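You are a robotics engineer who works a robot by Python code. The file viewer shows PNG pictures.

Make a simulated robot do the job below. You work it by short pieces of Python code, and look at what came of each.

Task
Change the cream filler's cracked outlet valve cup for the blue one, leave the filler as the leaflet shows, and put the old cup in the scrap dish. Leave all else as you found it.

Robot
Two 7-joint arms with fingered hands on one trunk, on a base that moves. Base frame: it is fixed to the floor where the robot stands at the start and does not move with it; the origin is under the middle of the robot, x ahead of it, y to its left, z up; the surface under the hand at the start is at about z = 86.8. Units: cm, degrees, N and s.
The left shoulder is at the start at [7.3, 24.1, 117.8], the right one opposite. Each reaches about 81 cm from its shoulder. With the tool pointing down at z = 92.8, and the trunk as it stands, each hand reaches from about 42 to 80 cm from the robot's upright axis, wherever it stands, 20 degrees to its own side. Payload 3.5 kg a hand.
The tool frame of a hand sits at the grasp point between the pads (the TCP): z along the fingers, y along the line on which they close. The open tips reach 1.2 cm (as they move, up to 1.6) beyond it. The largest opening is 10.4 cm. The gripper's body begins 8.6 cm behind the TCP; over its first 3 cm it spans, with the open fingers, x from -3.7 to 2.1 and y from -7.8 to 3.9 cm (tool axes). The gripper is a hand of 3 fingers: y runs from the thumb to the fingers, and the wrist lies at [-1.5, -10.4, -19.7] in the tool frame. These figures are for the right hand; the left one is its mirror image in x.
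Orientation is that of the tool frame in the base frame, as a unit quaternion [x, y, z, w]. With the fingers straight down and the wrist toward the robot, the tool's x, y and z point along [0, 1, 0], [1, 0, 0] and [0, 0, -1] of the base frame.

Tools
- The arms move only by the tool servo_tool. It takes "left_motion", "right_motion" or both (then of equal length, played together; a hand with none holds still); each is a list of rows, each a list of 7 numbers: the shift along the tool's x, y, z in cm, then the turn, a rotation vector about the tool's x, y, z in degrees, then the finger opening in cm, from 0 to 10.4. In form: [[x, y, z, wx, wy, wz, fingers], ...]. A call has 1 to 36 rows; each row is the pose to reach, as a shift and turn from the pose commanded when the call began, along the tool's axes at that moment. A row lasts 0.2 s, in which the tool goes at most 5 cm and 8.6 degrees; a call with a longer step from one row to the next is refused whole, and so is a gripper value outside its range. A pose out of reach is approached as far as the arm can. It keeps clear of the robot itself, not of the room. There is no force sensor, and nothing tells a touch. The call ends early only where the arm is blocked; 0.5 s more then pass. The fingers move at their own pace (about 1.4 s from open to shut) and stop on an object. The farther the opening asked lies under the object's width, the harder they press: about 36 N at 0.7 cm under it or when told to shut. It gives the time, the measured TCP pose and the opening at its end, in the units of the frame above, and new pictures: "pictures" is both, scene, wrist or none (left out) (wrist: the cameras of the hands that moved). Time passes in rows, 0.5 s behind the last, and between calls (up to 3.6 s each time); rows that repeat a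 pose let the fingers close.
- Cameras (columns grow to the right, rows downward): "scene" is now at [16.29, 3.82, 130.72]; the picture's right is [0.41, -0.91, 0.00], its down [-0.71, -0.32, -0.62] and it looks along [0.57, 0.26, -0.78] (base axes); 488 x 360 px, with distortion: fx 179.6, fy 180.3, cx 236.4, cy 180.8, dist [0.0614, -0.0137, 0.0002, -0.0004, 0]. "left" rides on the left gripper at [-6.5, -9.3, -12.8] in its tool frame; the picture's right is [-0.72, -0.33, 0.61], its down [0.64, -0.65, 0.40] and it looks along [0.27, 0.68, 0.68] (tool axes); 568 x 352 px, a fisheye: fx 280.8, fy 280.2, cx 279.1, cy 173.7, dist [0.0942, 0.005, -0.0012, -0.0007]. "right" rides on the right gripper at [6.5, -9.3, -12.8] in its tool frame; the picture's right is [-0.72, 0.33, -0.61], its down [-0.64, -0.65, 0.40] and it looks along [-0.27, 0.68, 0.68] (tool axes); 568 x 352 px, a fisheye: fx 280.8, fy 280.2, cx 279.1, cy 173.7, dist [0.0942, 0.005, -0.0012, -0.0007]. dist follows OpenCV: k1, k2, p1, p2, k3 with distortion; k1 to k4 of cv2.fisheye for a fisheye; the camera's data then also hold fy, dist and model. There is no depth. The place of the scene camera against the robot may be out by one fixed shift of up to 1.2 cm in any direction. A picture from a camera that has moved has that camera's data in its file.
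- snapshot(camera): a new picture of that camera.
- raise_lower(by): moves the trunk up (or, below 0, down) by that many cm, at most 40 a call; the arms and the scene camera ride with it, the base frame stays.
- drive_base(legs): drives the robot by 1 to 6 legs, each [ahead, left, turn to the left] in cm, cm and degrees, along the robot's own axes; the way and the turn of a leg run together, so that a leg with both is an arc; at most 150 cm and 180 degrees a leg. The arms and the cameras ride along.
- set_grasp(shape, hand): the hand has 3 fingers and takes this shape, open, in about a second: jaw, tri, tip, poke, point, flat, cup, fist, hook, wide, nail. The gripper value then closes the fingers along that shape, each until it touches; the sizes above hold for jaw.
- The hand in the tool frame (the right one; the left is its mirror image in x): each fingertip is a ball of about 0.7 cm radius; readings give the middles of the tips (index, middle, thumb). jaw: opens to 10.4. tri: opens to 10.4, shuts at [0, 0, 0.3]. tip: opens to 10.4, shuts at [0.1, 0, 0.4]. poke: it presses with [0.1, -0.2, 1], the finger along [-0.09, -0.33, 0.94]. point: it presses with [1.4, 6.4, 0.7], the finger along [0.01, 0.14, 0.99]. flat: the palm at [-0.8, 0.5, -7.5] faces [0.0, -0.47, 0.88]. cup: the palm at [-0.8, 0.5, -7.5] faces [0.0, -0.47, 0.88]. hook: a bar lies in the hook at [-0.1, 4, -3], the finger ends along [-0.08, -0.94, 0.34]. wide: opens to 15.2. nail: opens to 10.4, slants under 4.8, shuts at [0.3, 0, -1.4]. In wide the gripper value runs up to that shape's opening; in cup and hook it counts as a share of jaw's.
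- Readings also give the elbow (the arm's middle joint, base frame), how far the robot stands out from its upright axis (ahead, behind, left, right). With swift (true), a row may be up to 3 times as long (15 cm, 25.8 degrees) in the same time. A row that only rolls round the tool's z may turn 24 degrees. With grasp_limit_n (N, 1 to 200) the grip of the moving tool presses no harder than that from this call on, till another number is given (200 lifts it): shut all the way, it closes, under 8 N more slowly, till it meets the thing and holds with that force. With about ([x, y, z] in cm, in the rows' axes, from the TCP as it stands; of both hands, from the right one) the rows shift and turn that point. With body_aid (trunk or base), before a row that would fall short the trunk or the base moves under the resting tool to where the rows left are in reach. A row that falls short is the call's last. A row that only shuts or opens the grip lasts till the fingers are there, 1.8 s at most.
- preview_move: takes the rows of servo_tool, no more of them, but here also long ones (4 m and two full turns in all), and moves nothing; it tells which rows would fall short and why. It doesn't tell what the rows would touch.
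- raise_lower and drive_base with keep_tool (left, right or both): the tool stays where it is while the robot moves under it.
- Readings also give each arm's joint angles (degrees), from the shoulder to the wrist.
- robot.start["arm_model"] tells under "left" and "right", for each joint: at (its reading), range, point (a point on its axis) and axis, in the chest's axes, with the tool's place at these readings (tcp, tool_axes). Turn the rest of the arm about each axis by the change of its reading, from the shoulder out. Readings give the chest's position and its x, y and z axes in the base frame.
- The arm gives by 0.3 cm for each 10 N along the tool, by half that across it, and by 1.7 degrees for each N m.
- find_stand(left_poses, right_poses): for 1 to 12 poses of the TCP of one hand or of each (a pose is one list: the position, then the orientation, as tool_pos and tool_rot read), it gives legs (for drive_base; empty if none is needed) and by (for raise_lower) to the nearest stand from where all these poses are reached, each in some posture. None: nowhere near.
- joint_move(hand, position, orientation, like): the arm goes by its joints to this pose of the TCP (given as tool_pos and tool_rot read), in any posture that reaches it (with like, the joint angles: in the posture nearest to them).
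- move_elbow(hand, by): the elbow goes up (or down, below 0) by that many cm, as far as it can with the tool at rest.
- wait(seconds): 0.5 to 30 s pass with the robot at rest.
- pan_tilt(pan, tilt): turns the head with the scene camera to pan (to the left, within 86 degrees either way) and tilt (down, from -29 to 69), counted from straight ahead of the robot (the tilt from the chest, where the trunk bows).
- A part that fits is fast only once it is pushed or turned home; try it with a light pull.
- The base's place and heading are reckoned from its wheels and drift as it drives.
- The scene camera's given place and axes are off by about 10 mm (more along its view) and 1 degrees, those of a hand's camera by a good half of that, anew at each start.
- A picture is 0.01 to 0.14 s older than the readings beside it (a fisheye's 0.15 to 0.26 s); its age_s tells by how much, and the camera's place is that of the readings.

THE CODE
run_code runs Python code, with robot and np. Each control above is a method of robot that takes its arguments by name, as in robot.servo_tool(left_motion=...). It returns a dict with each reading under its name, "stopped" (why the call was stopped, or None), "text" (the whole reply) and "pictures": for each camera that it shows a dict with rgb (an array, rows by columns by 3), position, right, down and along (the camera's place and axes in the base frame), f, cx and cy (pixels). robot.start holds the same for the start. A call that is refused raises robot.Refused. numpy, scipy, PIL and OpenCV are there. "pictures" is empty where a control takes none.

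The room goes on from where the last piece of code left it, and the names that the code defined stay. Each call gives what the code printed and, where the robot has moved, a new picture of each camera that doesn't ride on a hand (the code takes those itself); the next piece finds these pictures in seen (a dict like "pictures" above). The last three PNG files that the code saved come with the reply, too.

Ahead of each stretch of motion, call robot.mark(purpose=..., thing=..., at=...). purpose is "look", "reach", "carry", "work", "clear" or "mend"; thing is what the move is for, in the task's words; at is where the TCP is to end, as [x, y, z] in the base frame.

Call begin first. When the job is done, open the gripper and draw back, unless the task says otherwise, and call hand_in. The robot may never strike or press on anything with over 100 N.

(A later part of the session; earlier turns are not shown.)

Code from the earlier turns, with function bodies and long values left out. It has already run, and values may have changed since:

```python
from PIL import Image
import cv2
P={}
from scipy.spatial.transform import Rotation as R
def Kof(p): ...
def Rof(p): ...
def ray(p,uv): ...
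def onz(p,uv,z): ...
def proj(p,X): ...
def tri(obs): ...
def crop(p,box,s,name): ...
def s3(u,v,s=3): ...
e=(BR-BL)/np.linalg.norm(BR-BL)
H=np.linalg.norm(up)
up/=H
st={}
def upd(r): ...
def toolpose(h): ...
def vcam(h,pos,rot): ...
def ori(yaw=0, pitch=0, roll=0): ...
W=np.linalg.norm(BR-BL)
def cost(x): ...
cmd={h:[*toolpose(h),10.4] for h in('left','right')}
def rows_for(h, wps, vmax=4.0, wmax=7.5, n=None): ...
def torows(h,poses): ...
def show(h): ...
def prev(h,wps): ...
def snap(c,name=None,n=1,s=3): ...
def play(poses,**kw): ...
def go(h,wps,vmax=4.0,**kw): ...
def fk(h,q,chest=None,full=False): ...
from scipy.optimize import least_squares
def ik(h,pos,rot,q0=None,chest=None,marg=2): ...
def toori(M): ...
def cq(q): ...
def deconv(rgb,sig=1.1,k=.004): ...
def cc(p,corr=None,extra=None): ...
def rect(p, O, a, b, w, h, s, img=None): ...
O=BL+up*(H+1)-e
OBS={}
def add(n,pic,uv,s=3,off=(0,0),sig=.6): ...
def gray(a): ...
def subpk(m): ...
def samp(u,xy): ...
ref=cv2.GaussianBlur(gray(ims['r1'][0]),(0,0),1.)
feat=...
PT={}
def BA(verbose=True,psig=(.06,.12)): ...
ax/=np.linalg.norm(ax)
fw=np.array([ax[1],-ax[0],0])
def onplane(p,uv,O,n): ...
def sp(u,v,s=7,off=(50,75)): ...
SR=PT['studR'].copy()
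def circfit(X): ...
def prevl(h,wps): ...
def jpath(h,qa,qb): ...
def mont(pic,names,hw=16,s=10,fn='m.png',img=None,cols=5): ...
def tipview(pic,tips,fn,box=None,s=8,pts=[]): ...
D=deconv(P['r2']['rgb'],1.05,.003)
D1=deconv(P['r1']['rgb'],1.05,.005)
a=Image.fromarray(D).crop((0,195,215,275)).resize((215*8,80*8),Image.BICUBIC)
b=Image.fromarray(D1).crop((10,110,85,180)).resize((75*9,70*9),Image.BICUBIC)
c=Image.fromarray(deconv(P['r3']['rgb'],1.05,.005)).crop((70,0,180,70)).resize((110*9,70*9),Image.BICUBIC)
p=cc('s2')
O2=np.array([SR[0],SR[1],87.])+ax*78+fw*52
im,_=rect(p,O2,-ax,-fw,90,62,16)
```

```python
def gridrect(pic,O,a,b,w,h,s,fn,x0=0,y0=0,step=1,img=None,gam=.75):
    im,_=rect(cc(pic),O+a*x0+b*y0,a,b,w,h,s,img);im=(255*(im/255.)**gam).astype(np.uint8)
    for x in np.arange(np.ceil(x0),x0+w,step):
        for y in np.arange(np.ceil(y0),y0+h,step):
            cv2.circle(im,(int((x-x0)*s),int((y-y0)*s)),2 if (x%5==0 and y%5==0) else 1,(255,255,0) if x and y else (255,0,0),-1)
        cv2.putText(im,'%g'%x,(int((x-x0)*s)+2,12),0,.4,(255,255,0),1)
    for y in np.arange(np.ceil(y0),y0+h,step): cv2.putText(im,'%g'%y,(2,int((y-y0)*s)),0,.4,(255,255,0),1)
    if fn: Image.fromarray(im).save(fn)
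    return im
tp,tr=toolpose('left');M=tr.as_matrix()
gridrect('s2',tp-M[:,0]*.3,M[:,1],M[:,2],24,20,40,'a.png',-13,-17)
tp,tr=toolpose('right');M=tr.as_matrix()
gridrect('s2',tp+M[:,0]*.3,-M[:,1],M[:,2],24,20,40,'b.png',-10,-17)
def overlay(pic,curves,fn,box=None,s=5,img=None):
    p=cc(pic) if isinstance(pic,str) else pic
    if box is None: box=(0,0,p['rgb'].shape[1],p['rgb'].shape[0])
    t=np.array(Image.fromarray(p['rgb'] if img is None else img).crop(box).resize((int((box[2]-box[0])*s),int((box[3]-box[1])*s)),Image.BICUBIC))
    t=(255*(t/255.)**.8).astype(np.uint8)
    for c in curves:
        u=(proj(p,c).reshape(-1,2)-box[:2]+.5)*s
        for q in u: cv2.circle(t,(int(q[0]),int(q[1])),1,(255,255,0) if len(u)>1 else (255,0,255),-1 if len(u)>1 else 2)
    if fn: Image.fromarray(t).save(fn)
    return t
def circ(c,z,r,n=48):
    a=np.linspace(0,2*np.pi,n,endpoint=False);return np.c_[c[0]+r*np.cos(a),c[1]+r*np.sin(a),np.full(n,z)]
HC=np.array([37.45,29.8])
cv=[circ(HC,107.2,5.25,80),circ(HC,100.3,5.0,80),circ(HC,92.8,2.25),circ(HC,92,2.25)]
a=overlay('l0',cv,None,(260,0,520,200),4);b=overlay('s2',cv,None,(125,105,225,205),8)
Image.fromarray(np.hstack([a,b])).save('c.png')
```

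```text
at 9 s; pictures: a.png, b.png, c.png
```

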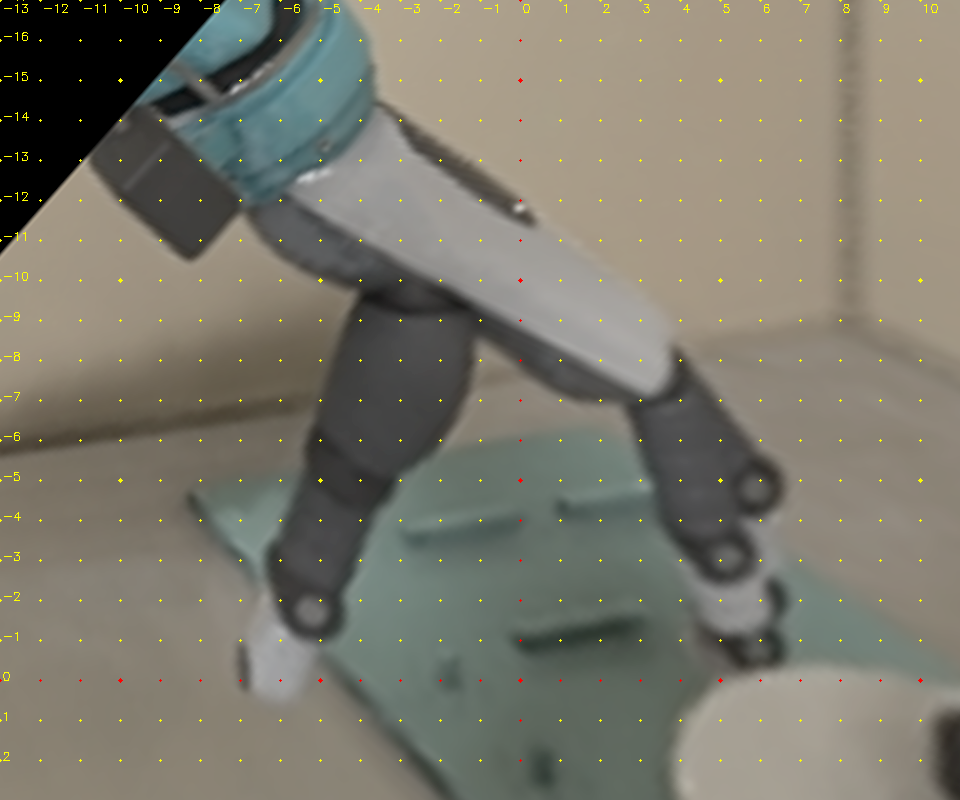

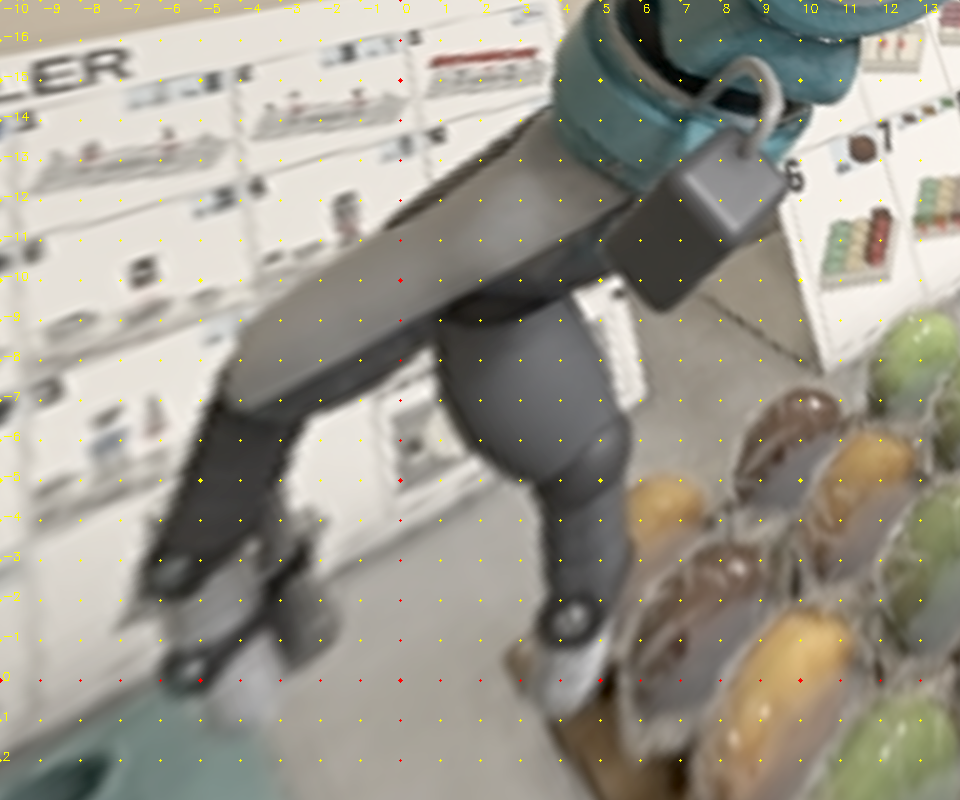

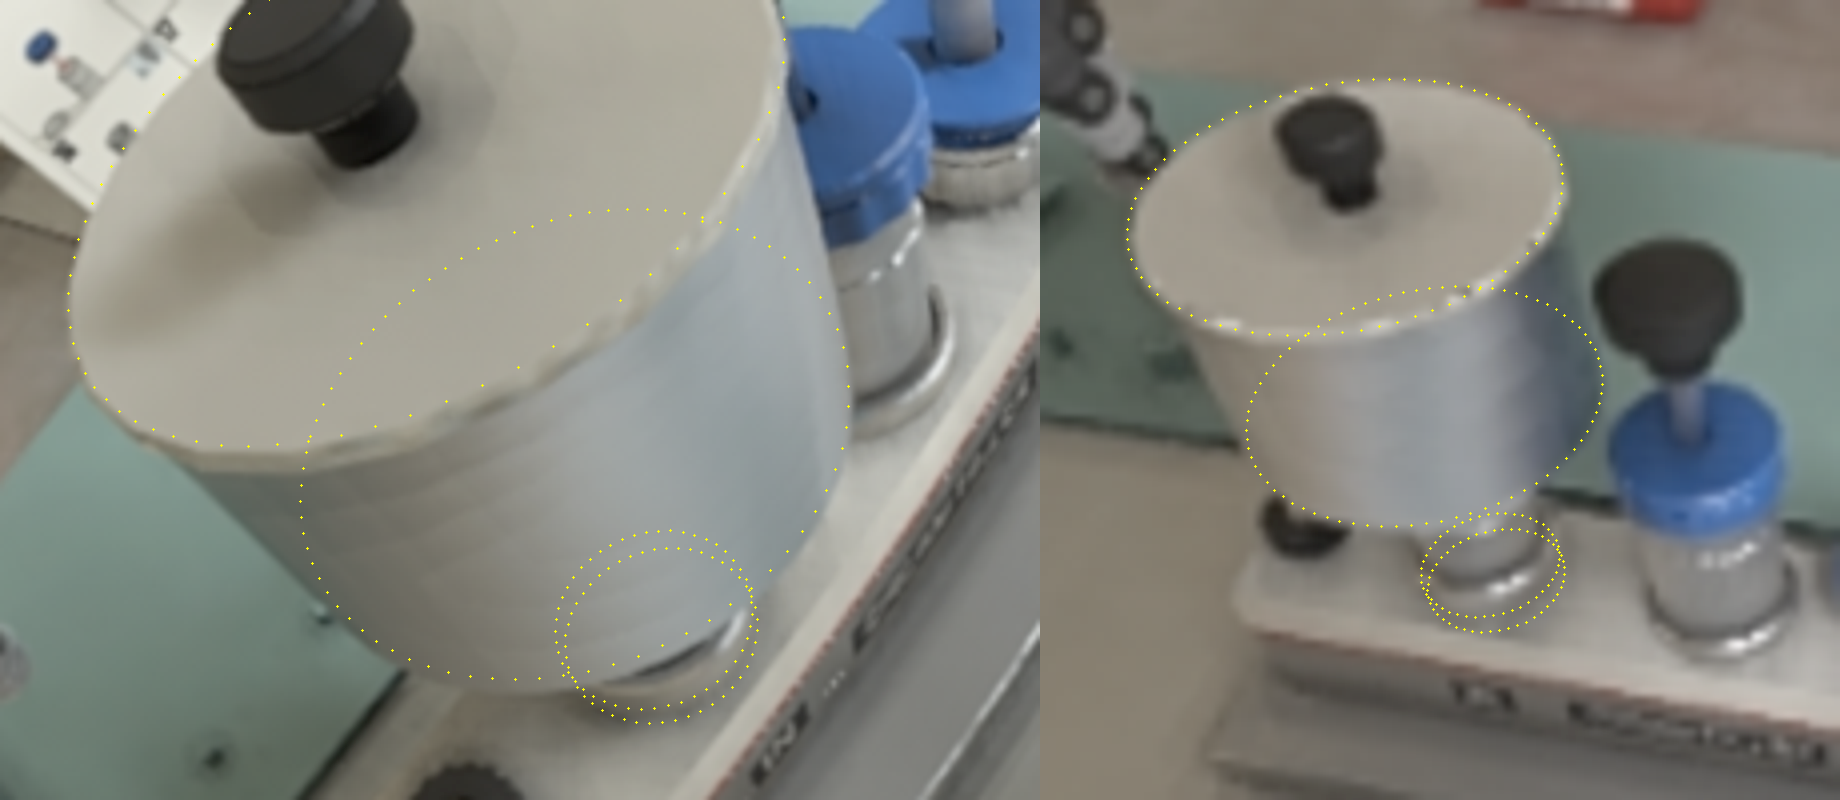

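```python
X_,Y_=np.array([1.,0,0]),np.array([0,1.,0])
def topv(pic,c,z,hw=4,s=50,img=None,sharp=True):
    if img is None and sharp and P[pic]['cam']=='right': img=deconv(P[pic]['rgb'],1.,.008)
    return gridrect(pic,np.array([c[0],c[1],z]),-Y_,-X_,2*hw,2*hw,s,None,-hw,-hw,img=img)
def sv(ims,fn,cols=4):
    ims=list(ims)
    while len(ims)%cols and len(ims)>cols: ims.append(ims[0]*0)
    Image.fromarray(np.vstack([np.hstack(ims[i:i+cols]) for i in range(0,len(ims),cols)])).save(fn)
RG=PT['bigring']
sv([topv(k,RG,RG[2]) for k in('r0','r1','r2','s2')]+[topv(k,HC,92.8) for k in('r3','s2','l0')],'a.png')
def side(az,th):
    # left-hand side grasp: fingers point to azimuth az, tilted th from straight down; closing line level
    a=np.radians(az);t=np.radians(th);hd=np.array([np.cos(a),np.sin(a),0]);z=hd*np.sin(t)-np.array([0,0,np.cos(t)]);y=np.array([-hd[1],hd[0],0])
    return R.from_matrix(np.c_[np.cross(y,z),y,z])
for th in(55,70):
  q=None
  for pos,az in[([37.45,29.8,102],-70),([37.45,29.8,105],-70),([52,31,105],-80),([69.9,13.7,100],-90),([69.9,13.7,97],-90)]:
    q,er=ik('left',np.array(pos),side(az,th),q);p,M,js=fk('left',q,full=True);print(th,pos,'%.2f'%er,q.round(0),'elbow',js[3],'wrist',js[5])
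```

```text
55 [37.45, 29.8, 102] 0.33 [ -4.  25.  45. 142.  76. -85.  47.] elbow [ 3.64 38.49 91.35] wrist [ 22.11  42.65 111.97]
55 [37.45, 29.8, 105] 0.65 [ -1.  31.  46. 142.  79. -86.  53.] elbow [ 5.32 41.3  92.91] wrist [ 22.45  43.07 114.97]
55 [52, 31, 105] 0.00 [ 29.  35.  19. 109.  73. -84.  39.] elbow [18.47 42.2  96.16] wrist [ 38.76  45.95 115.08]
55 [69.9, 13.7, 100] 0.00 [ 61.  11.  -5.  60.  57. -69.  19.] elbow [ 32.67  29.5  102.03] wrist [ 59.45  30.72 110.08]
55 [69.9, 13.7, 97] 0.00 [ 59.  10.  -4.  58.  58. -66.  15.] elbow [ 32.15  29.25 101.13] wrist [ 59.46  30.72 107.08]
70 [37.45, 29.8, 102] 0.00 [ -5.  14.  48. 138.  83. -80.  41.] elbow [ 2.51 33.46 89.35] wrist [ 21.12  44.13 107.33]
70 [37.45, 29.8, 105] 0.00 [ -2.  18.  50. 140.  84. -82.  48.] elbow [ 3.9  35.64 89.96] wrist [ 21.12  44.13 110.33]
70 [52, 31, 105] 0.00 [ 27.  27.  27. 105.  79. -82.  36.] elbow [17.98 38.82 93.51] wrist [ 38.41  47.95 110.33]
70 [69.9, 13.7, 100] 0.00 [ 59.   8.   6.  54.  66. -67.  12.] elbow [ 32.18  28.31 100.91] wrist [ 59.45  32.75 105.33]
70 [69.9, 13.7, 97] 0.00 [ 58.   7.   6.  50.  67. -65.   6.] elbow [ 31.92  28.12 100.49] wrist [ 59.46  32.75 102.33]
at 9 s; pictures: a.png
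```

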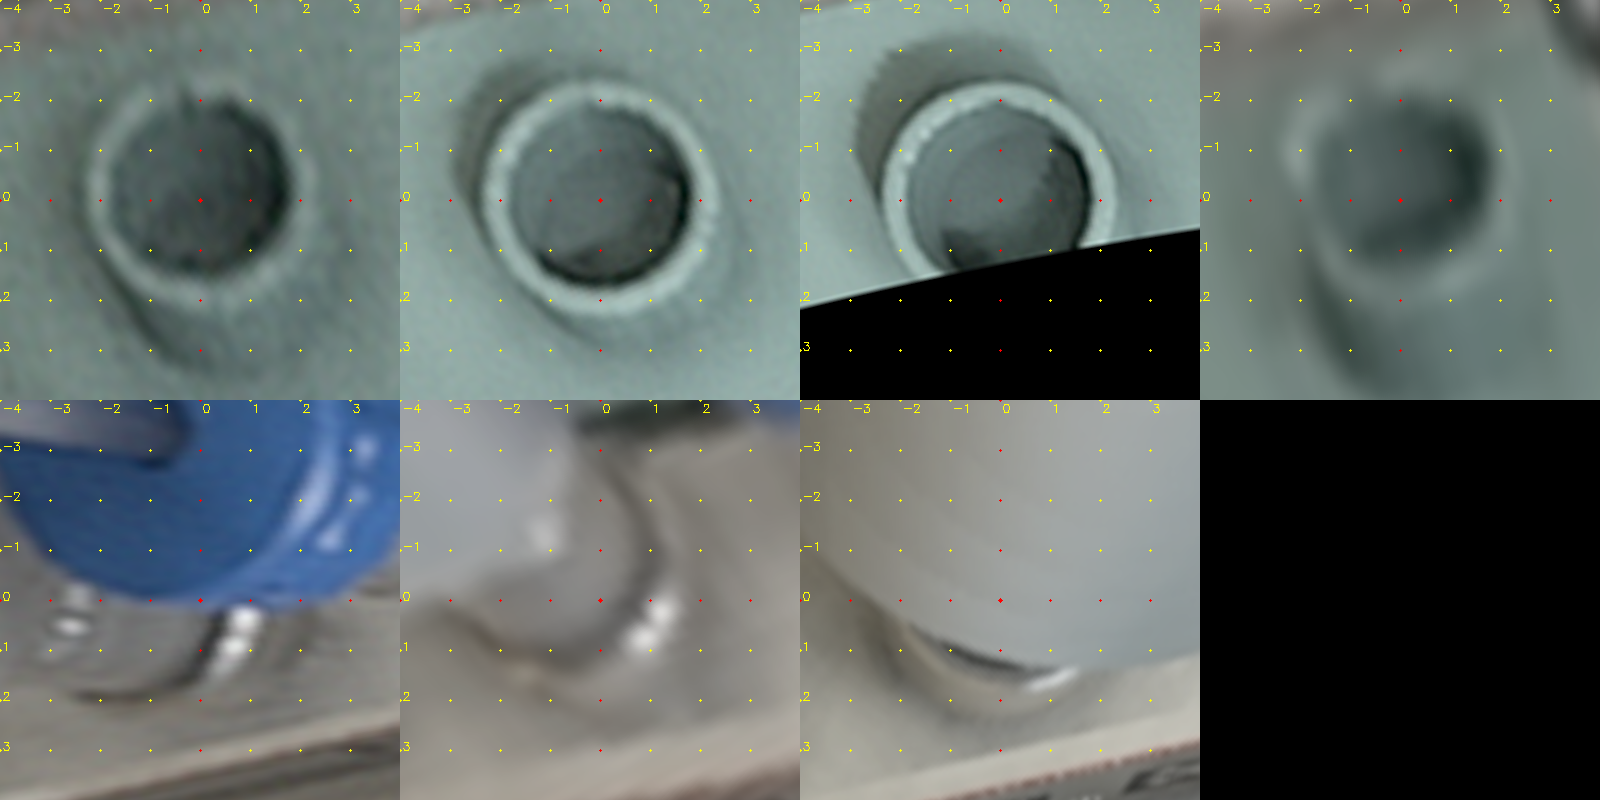

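```python
robot.mark(purpose='reach',thing='hopper of the cream filler',at=[37.45,29.8,102])
r=upd(robot.set_grasp(shape='wide',hand='left'));print(st['left_opening'],st['left_fingertips']);cmd['left'][2]=15.2
Rh=side(-80,57);zt=Rh.as_matrix()[:,2]
pre=np.array([37.45,29.8,102])-zt*7.5
prev('left',[(pre,Rh,14),([37.45,29.8,102],Rh,14),([37.45,29.8,105],Rh,10),([52,31,105],Rh,10),([69.9,13.7,100],side(-90,57),10),([69.9,13.7,97],None,10)])
go('left',[(pre,Rh,14)]);print(st['left_elbow'],st['left_fingertips'])
snap('left','l1',n=8)
```

```text
15.03 [[-0.58, 8.05, -1.22], [1.09, 8.03, -1.11], [-0.1, -8.35, -1.37]]
every row is in reach
left fingertips at the last pose, as now bent (base frame): [[78.1, 14.5, 98.3], [78.0, 15.2, 96.7], [61.7, 14.8, 97.9]]
left pos [ 36.5   36.   106.18] err [0.14 0.01 0.1 ] rerr [ 0.14 -0.2  -0.01] open 13.87 J [-1.5, 37.7, 53.9, 126.0, 96.2, -88.8, 38.0]
[4.95, 44.37, 95.34] [[-0.54, 6.67, -0.46], [1.08, 7.33, -0.71], [0.03, -6.59, -0.32]]
at 12 s; pictures: scene, l1.png
```

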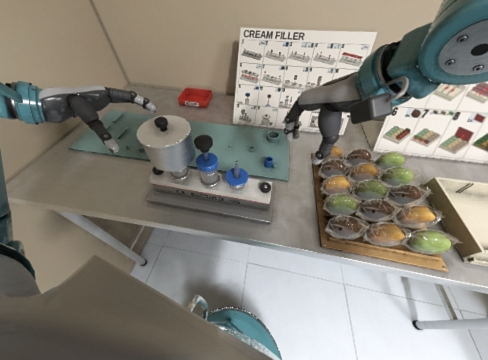

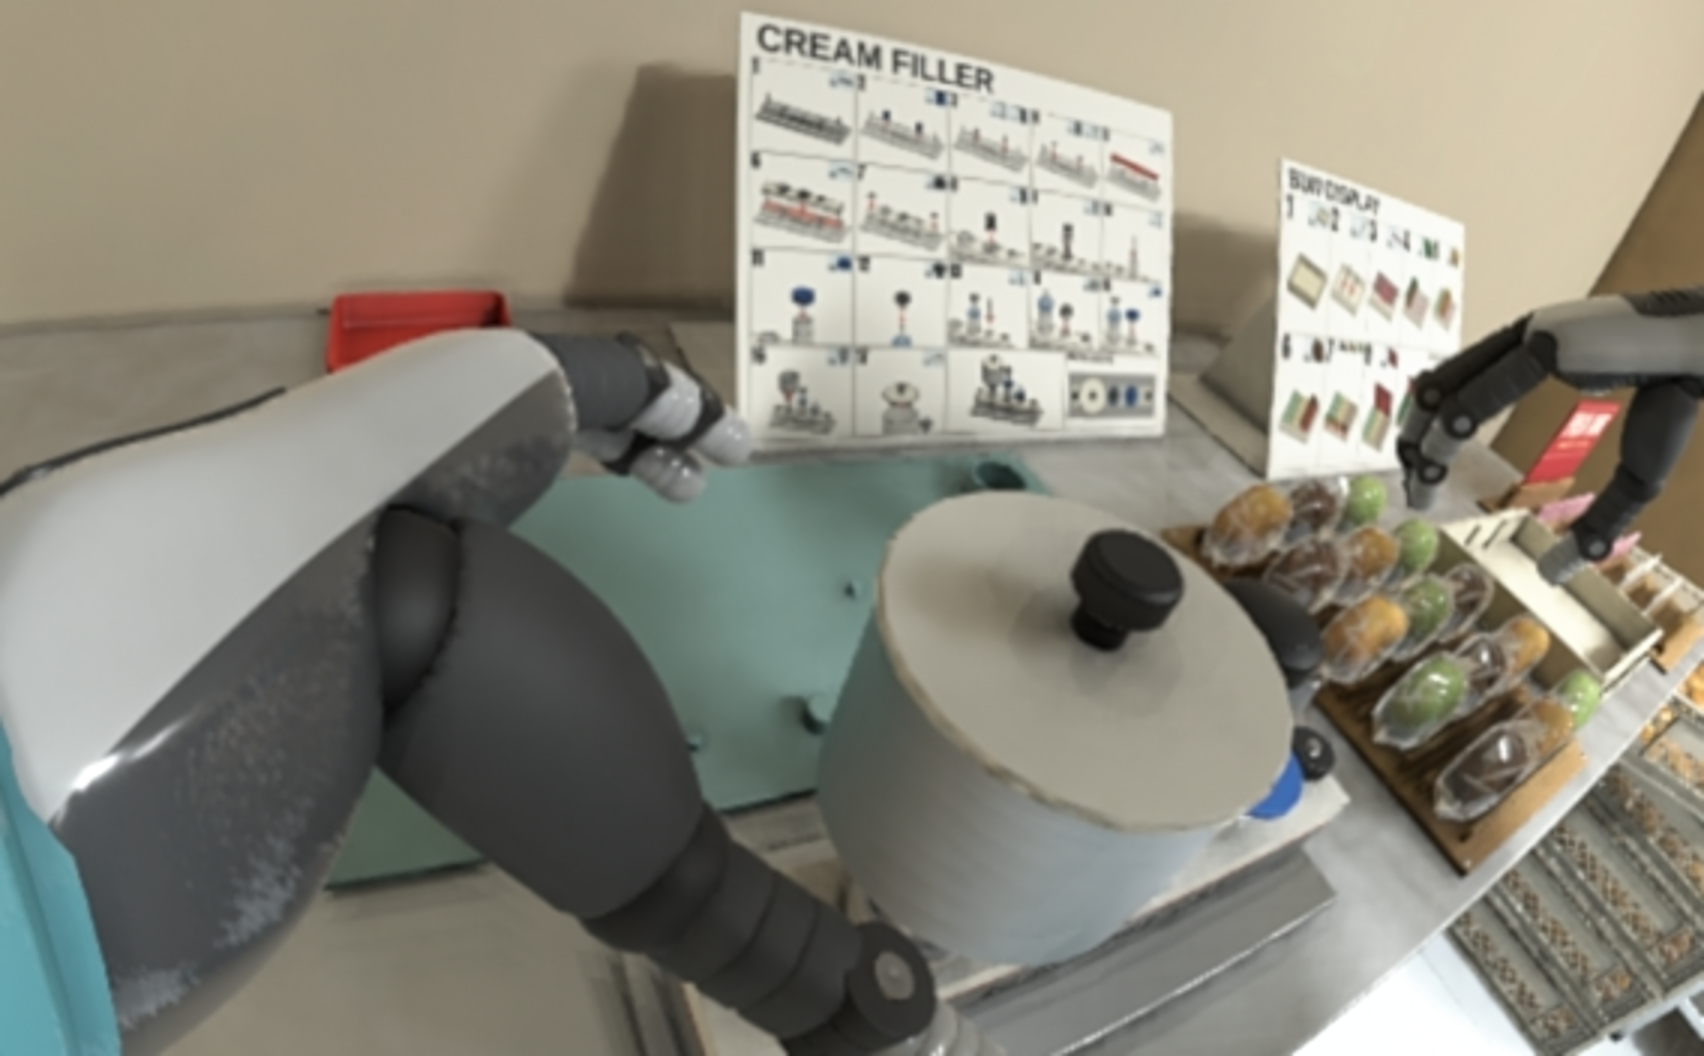

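```python
def leafmatch(k,thr=.85):
    im,u=rect(cc(k),O,e,-up,W+2,H+2,15);g=gray(im);c=0
    for i,(x,y) in enumerate(feat):
        T=ref[y-22:y+23,x-22:x+23];x0=max(0,x-48);y0=max(0,y-52);win=g[y0:y+53,x0:x+49]
        pk,v=subpk(cv2.matchTemplate(win,T,cv2.TM_CCOEFF_NORMED))
        if v>thr: add(f'lf{i}',k,samp(u,pk+[x0+22,y0+22]),s=0,sig=.35);c+=1
    print(k,c,'leaflet matches')
leafmatch('l1')
for n,uv in dict(studR=(1317,745),plNR=(1350,800),baseNR=(1335,896),lidknob=(1137,564),pinR=(853,585),pinL=(694,738),bigring=(998,474),leafTL=(741,13),leafBRc=(1163,435)).items(): add(n,'l1',uv,sig=.8)
OBS['dishFR'].pop('s1');OBS['lidknob'].pop('l0')
add('plNL','l0',(405,1486),6,(330,0));add('plFL','l0',(88,1278),6,(330,0));add('plNR','l0',(1386,45),6,(330,0),sig=1.5);OBS['plNR'].pop('l0')
BA()
def edgefit(pic,c,z,r,rng=.5,arc=(0,360),n=60,sign=0,img=None):
    p=cc(pic);g=cv2.GaussianBlur((p['rgb'] if img is None else img).astype(np.float32),(0,0),.5);out=[]
    for a in np.radians(np.linspace(*arc,n)):
        rs=np.linspace(r-rng,r+rng,41);X=np.c_[c[0]+rs*np.cos(a),c[1]+rs*np.sin(a),np.full(41,z)];u=proj(p,X).astype(np.float32)
        if u.min()<1 or u[:,0].max()>g.shape[1]-2 or u[:,1].max()>g.shape[0]-2: continue
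        v=cv2.remap(g,u[None,:,0],u[None,:,1],cv2.INTER_CUBIC)[0];dv=np.gradient(v,axis=0)
        d=np.linalg.norm(dv,axis=1) if sign==0 else sign*dv.sum(1)
        d=np.convolve(d,np.ones(5)/5,'same');i=np.argmax(d)
        if 2<i<38: out.append(u[i])
    return np.array(out)
def fitcirc(obs,x0,fixz=None,fixr=None):
    def f(x):
        z=x[2] if fixz is None else fixz;r=x[3] if fixr is None else fixr
        return np.concatenate([np.linalg.norm(onz(cc(k),u,z)[:,:2]-x[:2],axis=1)-r for k,u in obs]+[(x-x0)*1e-3])
    s=least_squares(f,np.array(x0,float),loss='soft_l1',f_scale=.03);return s.x,np.median(np.abs(s.fun))
lid1=[(878,570),(895,530),(935,503),(1000,491),(1070,503),(1260,650),(1288,715),(1290,760),(1255,803)]
lid0=[(833,230),(845,165),(895,75)]
ob=[('l1',np.array([s3(*u) for u in lid1])),('l0',np.array([s3(*u) for u in lid0]+[s3(1362,5)])),('s2',edgefit('s2',HC,107.2,5.25,arc=(-70,130)))]
print(fitcirc(ob,[37.4,29.8,107.2,5.25]))
HC=fitcirc(ob,[37.4,29.8,107.2,5.25])[0]
cv=[circ(HC,HC[2],HC[3],80),circ(HC,100.2,5.0,80)]
overlay('l1',cv,'a.png',(250,140,470,352),5);
```

```text
l1 22 leaflet matches
cost 72.4941952130182 457
{'scene': array([-0.13,  1.35, -0.23, -0.32,  0.04, -0.29]), 'left': array([ 0.38, -0.22, -0.43, -0.36, -0.41,  1.36]), 'right': array([ 0.8 ,  0.15, -0.16,  0.01,  0.6 , -0.37])} [0.22 0.23 0.23 0.21 0.2  0.18 0.22 0.21 0.19 0.21 0.22 0.21 0.11 0.13 0.17 0.17 0.15 0.17]
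l0 rms 0.58 [ 0.03 -0.01 -0.    0.05  0.05 -0.01] []
l1 rms 0.30 [-0.02  0.01 -0.   -0.07 -0.08  0.11] []
r0 rms 0.49 [ 0.07  0.05 -0.04 -0.03  0.    0.11] [('plNR', [0.3, 1.9]), ('matFR', [2.0, -1.8])]
r1 rms 0.26 [-0.06 -0.04  0.07 -0.04 -0.05  0.13] []
r2 rms 0.24 [ 0.   -0.   -0.07  0.12  0.04 -0.39] []
r3 rms 0.67 [ 0.01 -0.    0.04 -0.05  0.05  0.12] []
s0 rms 0.07 [ 0.    0.    0.   -0.    0.01 -0.01] []
s1 rms 0.34 [-0.    0.   -0.   -0.01 -0.01 -0.  ] [('plNR', [0.5, -1.7])]
matstudFR [75.56  9.54 87.05] [0.25 0.14 0.39]
matstudNR [53.49  4.12 87.05] [0.22 0.11 0.39]
bigring [69.71 13.66 88.67] [0.19 0.13 0.24]
smallring [61.14 18.73 87.42] [0.19 0.15 0.27]
cuptop [56.26 10.99 89.87] [0.18 0.13 0.28]
pegR [56.77  8.8  87.03] [0.31 0.15 0.5 ]
pinR [59.48 26.19 87.23] [0.2  0.16 0.23]
studR [42.32  7.85 94.29] [0.13 0.11 0.22]
plNR [39.79  5.51 92.45] [0.13 0.11 0.24]
plFR [45.56  6.96 92.47] [0.14 0.11 0.24]
baseNR [37.17  3.88 87.42] [0.13 0.12 0.24]
baseNL [29.36 37.35 87.43] [0.2  0.22 0.24]
matNR [53.04  3.33 86.81] [0.17 0.11 0.26]
matFR [76.49  8.99 86.81] [0.2  0.13 0.26]
lidknob [ 37.39  29.84 109.17] [0.23 0.19 0.19]
pegL [47.22 42.02 87.06] [0.24 0.23 0.26]
pinL [48.55 36.04 87.31] [0.21 0.17 0.21]
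dishFR [76.82 46.78 87.83] [1.02 0.55 0.66]
dishBR [87.07 48.98 89.58] [1.19 0.64 0.65]
noztip [ 40.71  14.95 101.22] [0.16 0.22 0.29]
baseFR [49.08  6.64 86.76] [0.24 0.14 0.61]
leafTL [ 87.54  35.16 112.64] [0.37 0.21 0.19]
leafBLc [73.01 31.46 86.44] [0.3  0.27 0.34]
leafBRc [82.82 -9.48 86.91] [0.34 0.17 0.35]
(array([ 37.39,  29.88, 107.11,   5.28]), np.float64(0.04686999361207356))
at 12 s; pictures: a.png
```

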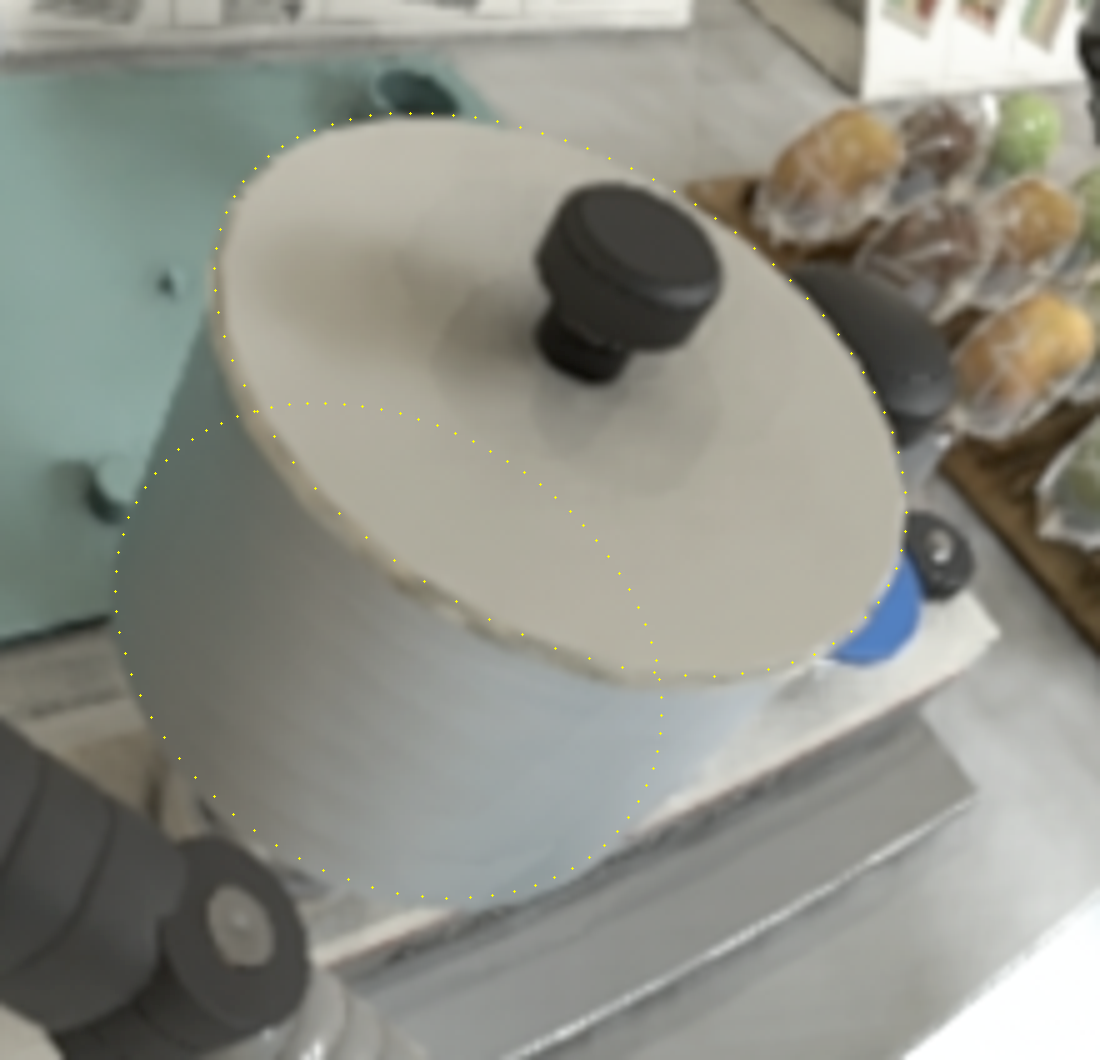

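```python
Rh=side(-80,68);zt=Rh.as_matrix()[:,2];HG=np.array([37.39,29.87,102.2])+zt*.2
go('left',[(HG-zt*4,side(-80,66),15.2,2.5),(HG,Rh,15.2,1.5)]);print(st['left_elbow'],st['left_fingertips'])
snap('left','l2',n=3);snap('scene','s3',n=6,s=0);crop(P['s3'],(60,70,260,210),7,'a.png')
```

```text
left pos [ 37.34  29.67 102.  ] err [-0.08 -0.02 -0.13] rerr [-0.02  0.05 -0.05] open 15.18 J [-4.2, 23.2, 45.2, 130.8, 91.8, -81.2, 36.3]
[3.29, 37.84, 91.05] [[-0.57, 8.17, -1.44], [1.08, 8.27, -1.32], [-0.03, -8.44, -1.52]]
at 13 s; pictures: scene, l2.png, a.png
```

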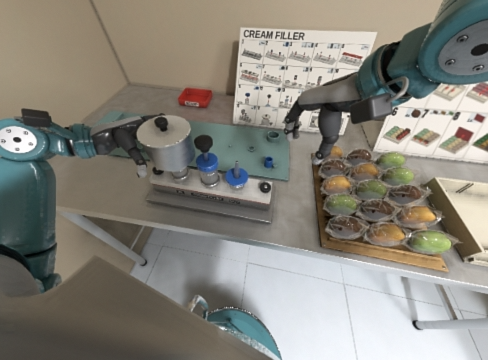

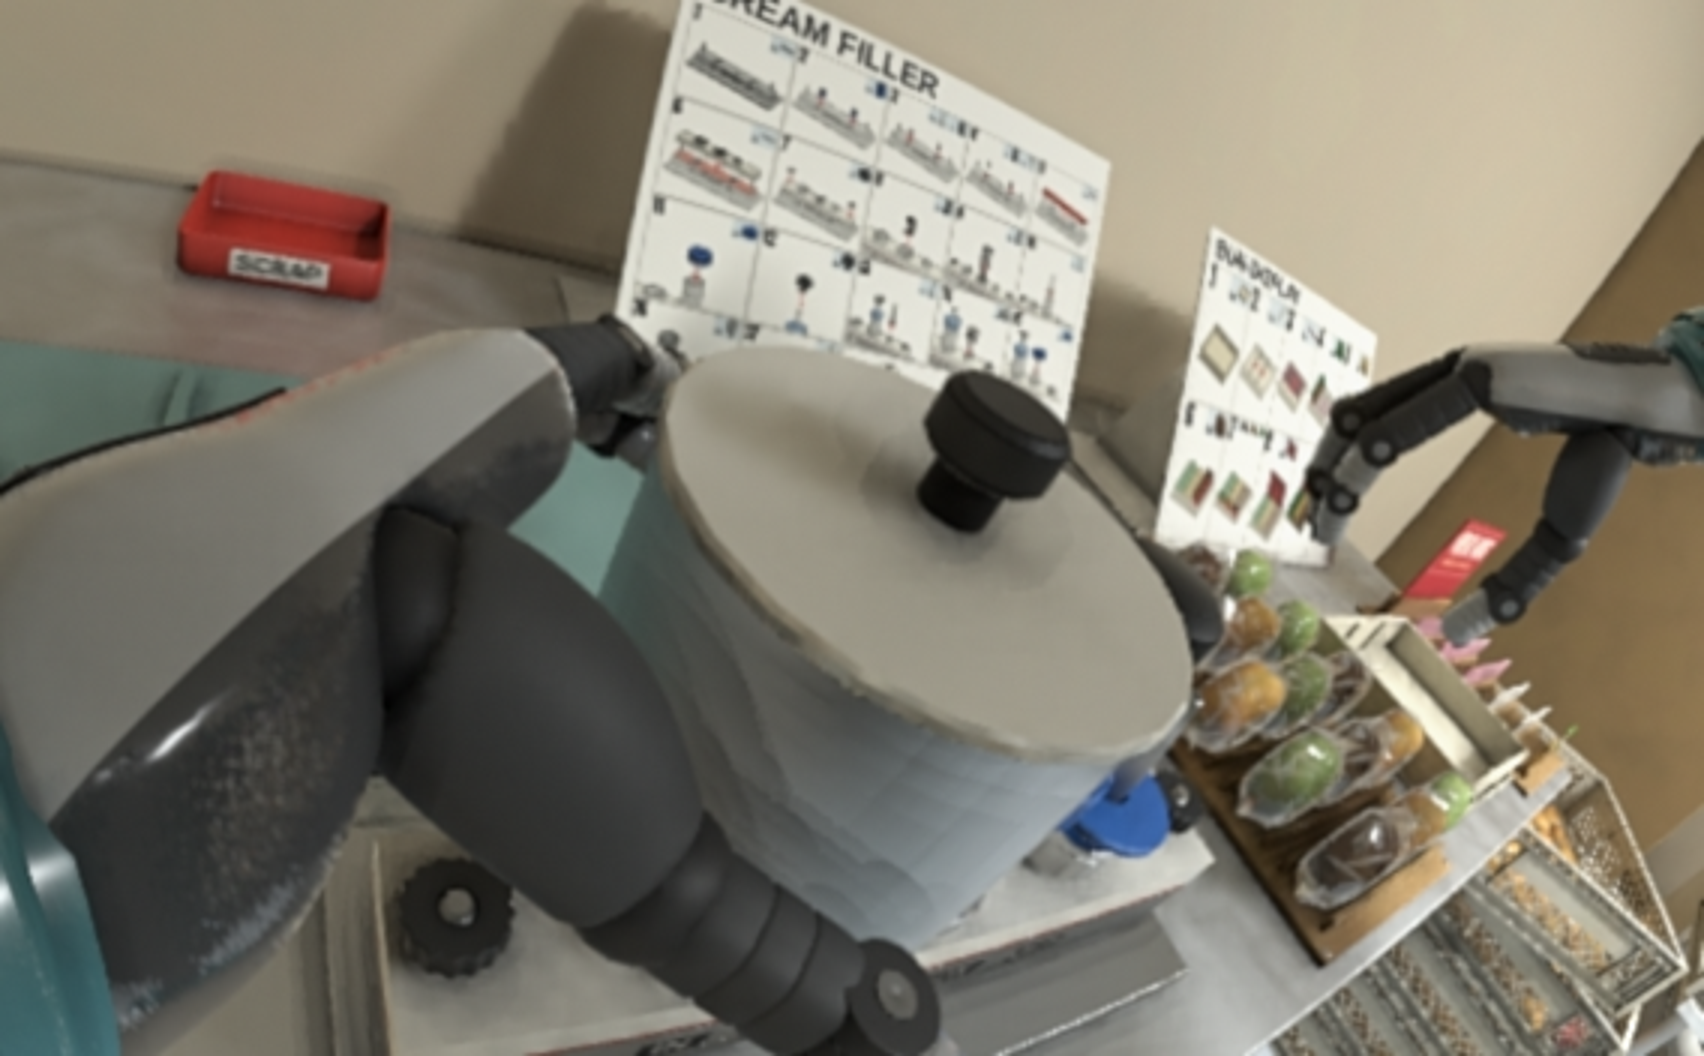

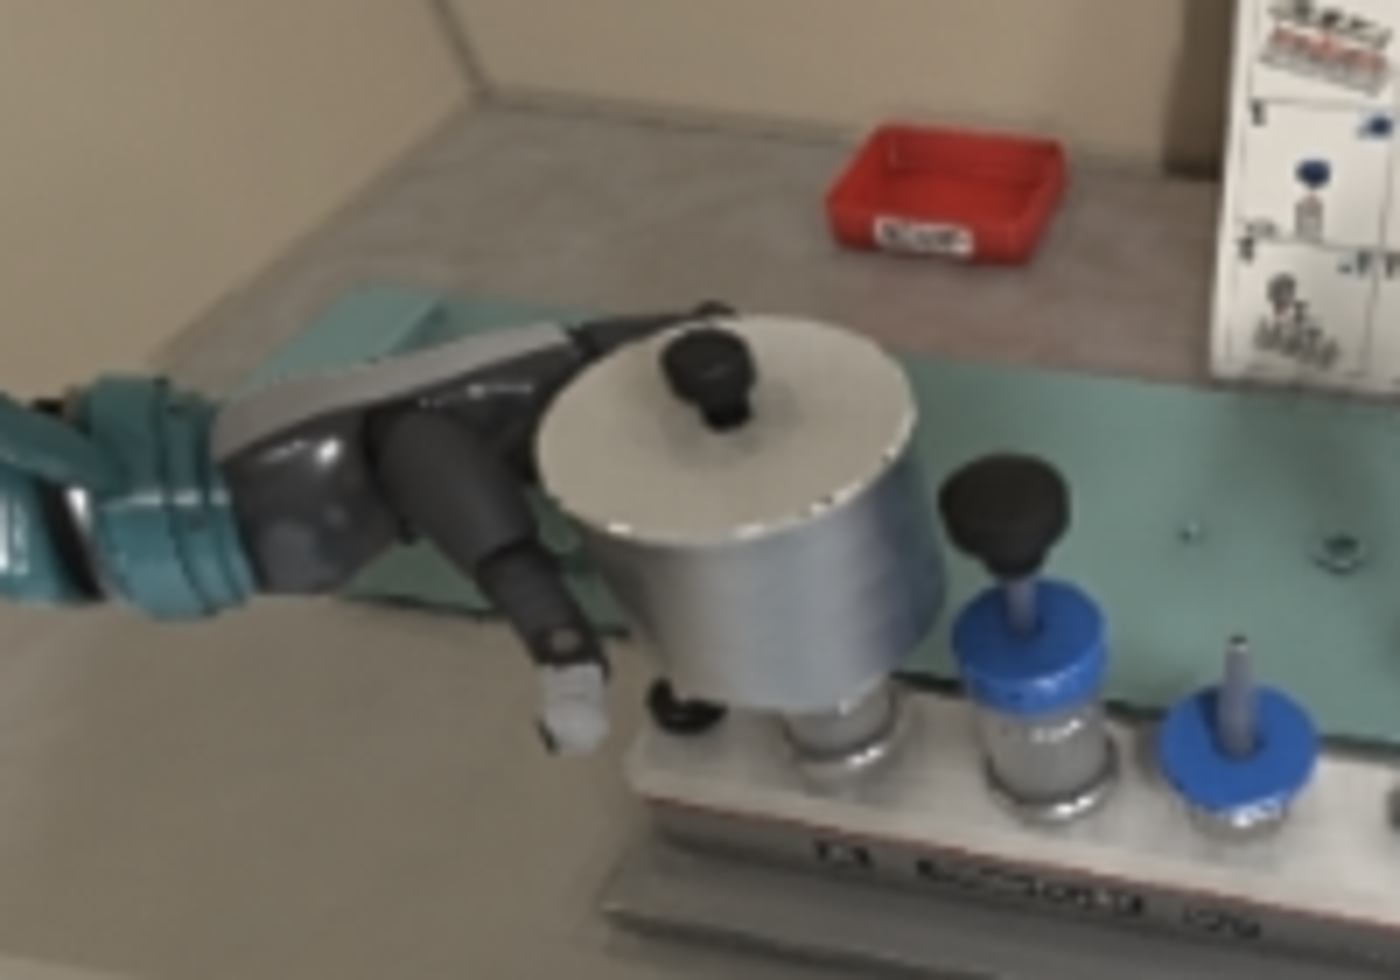

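```python
go('left',[(None,None,8.5)],grasp_limit_n=25);print(st['left_fingertips'])
snap('left','l3',n=3,s=0)
robot.mark(purpose='work',thing='hopper: light pull',at=(HG+[0,0,.7]).tolist())
go('left',[(HG+[0,0,.7],None,None,.25)]);print(st['left_fingertips'])
snap('left','l4',n=3,s=0);snap('scene','s4',n=6,s=0);crop(P['s4'],(60,70,260,210),7,'a.png')
Image.fromarray(np.vstack([P['l3']['rgb'],P['l4']['rgb']])).resize((1136,1408),Image.BICUBIC).save('b.png')
```

```text
left pos [ 37.34  29.69 102.03] err [-0.08  0.   -0.1 ] rerr [-0.08 -0.02 -0.01] open 9.12 J [-4.2, 23.2, 45.3, 130.7, 91.9, -81.2, 36.2]
[[-0.61, 5.27, 0.4], [1.14, 5.23, 0.39], [0.01, -5.64, 0.19]]
left pos [ 37.44  29.71 102.66] err [ 0.02  0.02 -0.17] rerr [-0.21  0.22 -0.08] open 9.98 J [-3.5, 24.1, 45.3, 131.1, 92.0, -81.2, 37.7]
[[-0.61, 5.27, 0.4], [1.14, 5.23, 0.39], [0.17, -5.79, 0.21]]
at 16 s; pictures: scene, a.png, b.png
```

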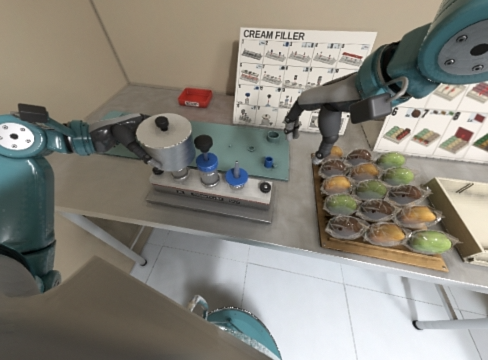

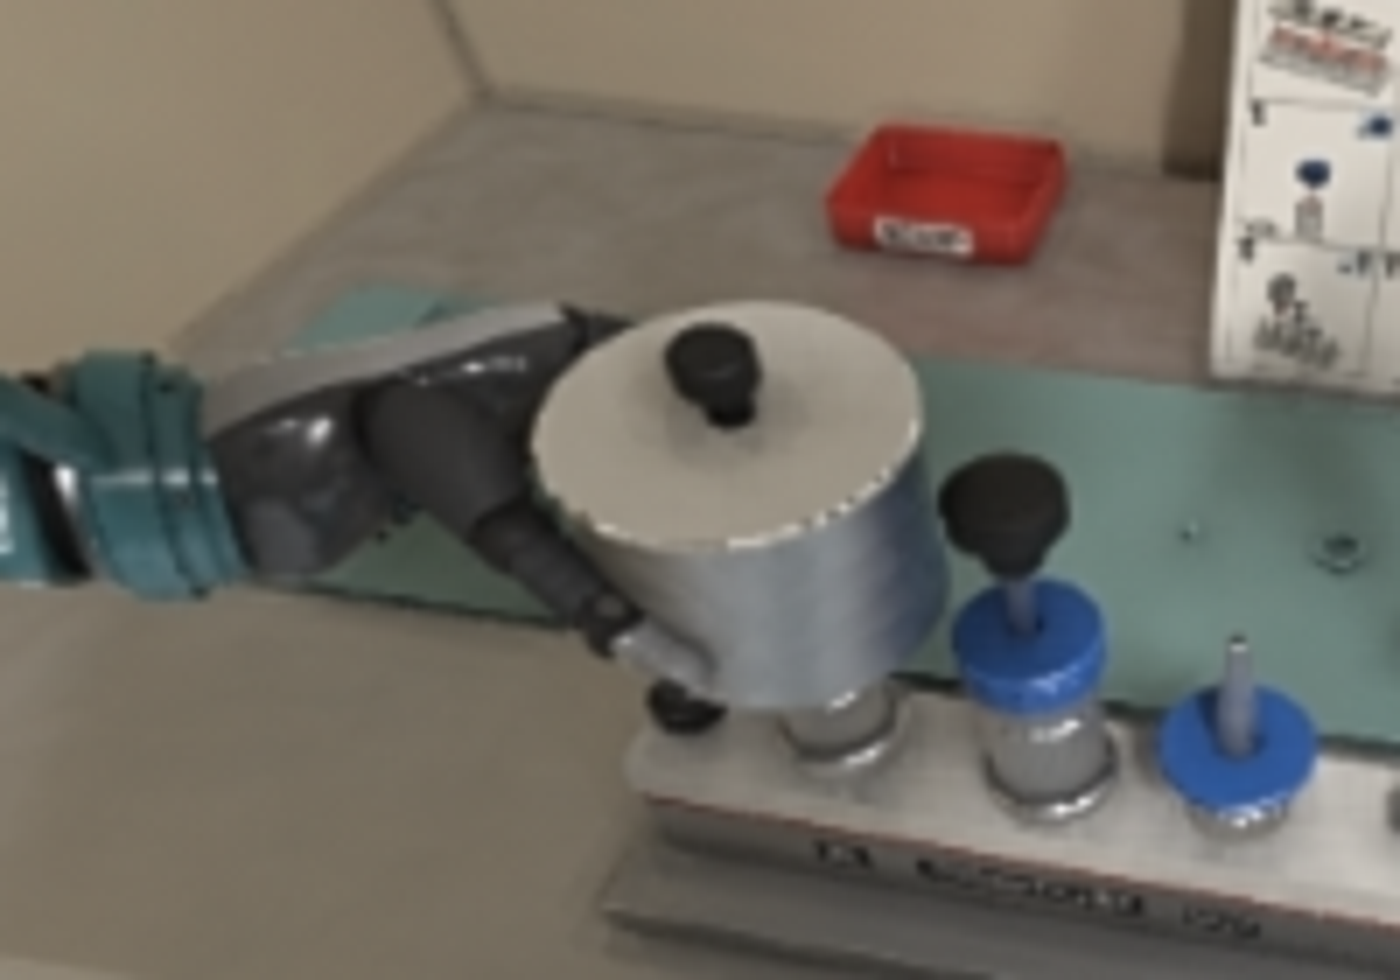

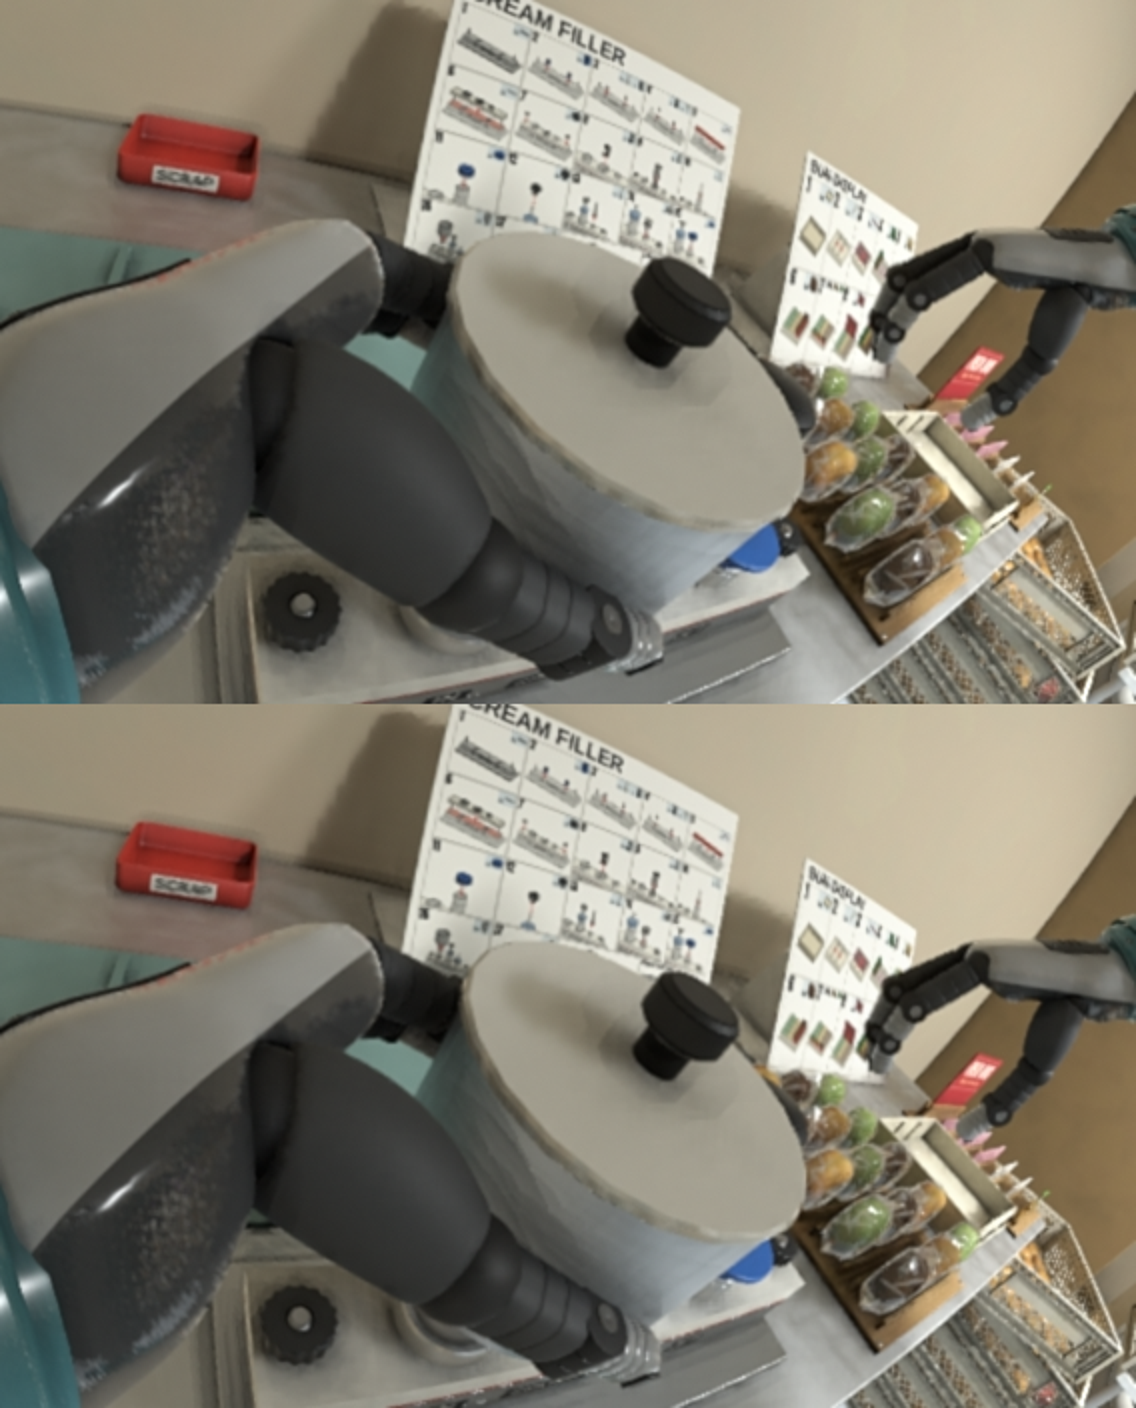

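```python
def circ3(c,n,r,k=80,arc=(0,360)):
    n=np.array(n,float)/np.linalg.norm(n);a=np.cross([0,1,0],n);a/=np.linalg.norm(a);b=np.cross(n,a);t=np.radians(np.linspace(*arc,k))
    return c+r*(np.cos(t)[:,None]*a+np.sin(t)[:,None]*b)
def fit3(obs,c0,r,n0=(0,0)):
    def f(x):
        n=np.array([x[3],x[4],1.]);n/=np.linalg.norm(n);out=[]
        for k,u,dz,rr in obs:
            p=cc(k);d=ray(p,u).reshape(-1,3);c=x[:3]+n*dz;t=((c-p['position'])@n)/(d@n);X=p['position']+d*t[:,None]
            out.append((np.linalg.norm(X-c,axis=1)-rr)/t*20)
        return np.concatenate(out)
    s=least_squares(f,np.r_[c0,n0],loss='soft_l1',f_scale=.03);return s.x,np.median(np.abs(s.fun))
snap('right','r4',n=5,s=0)
crop(P['l4'],(200,100,420,352),5,'a.png');crop(P['s4'],(125,105,225,205),10,'b.png');crop(P['r4'],(60,0,200,100),8,'c.png')
```

```text
at 16 s; pictures: a.png, b.png, c.png
```

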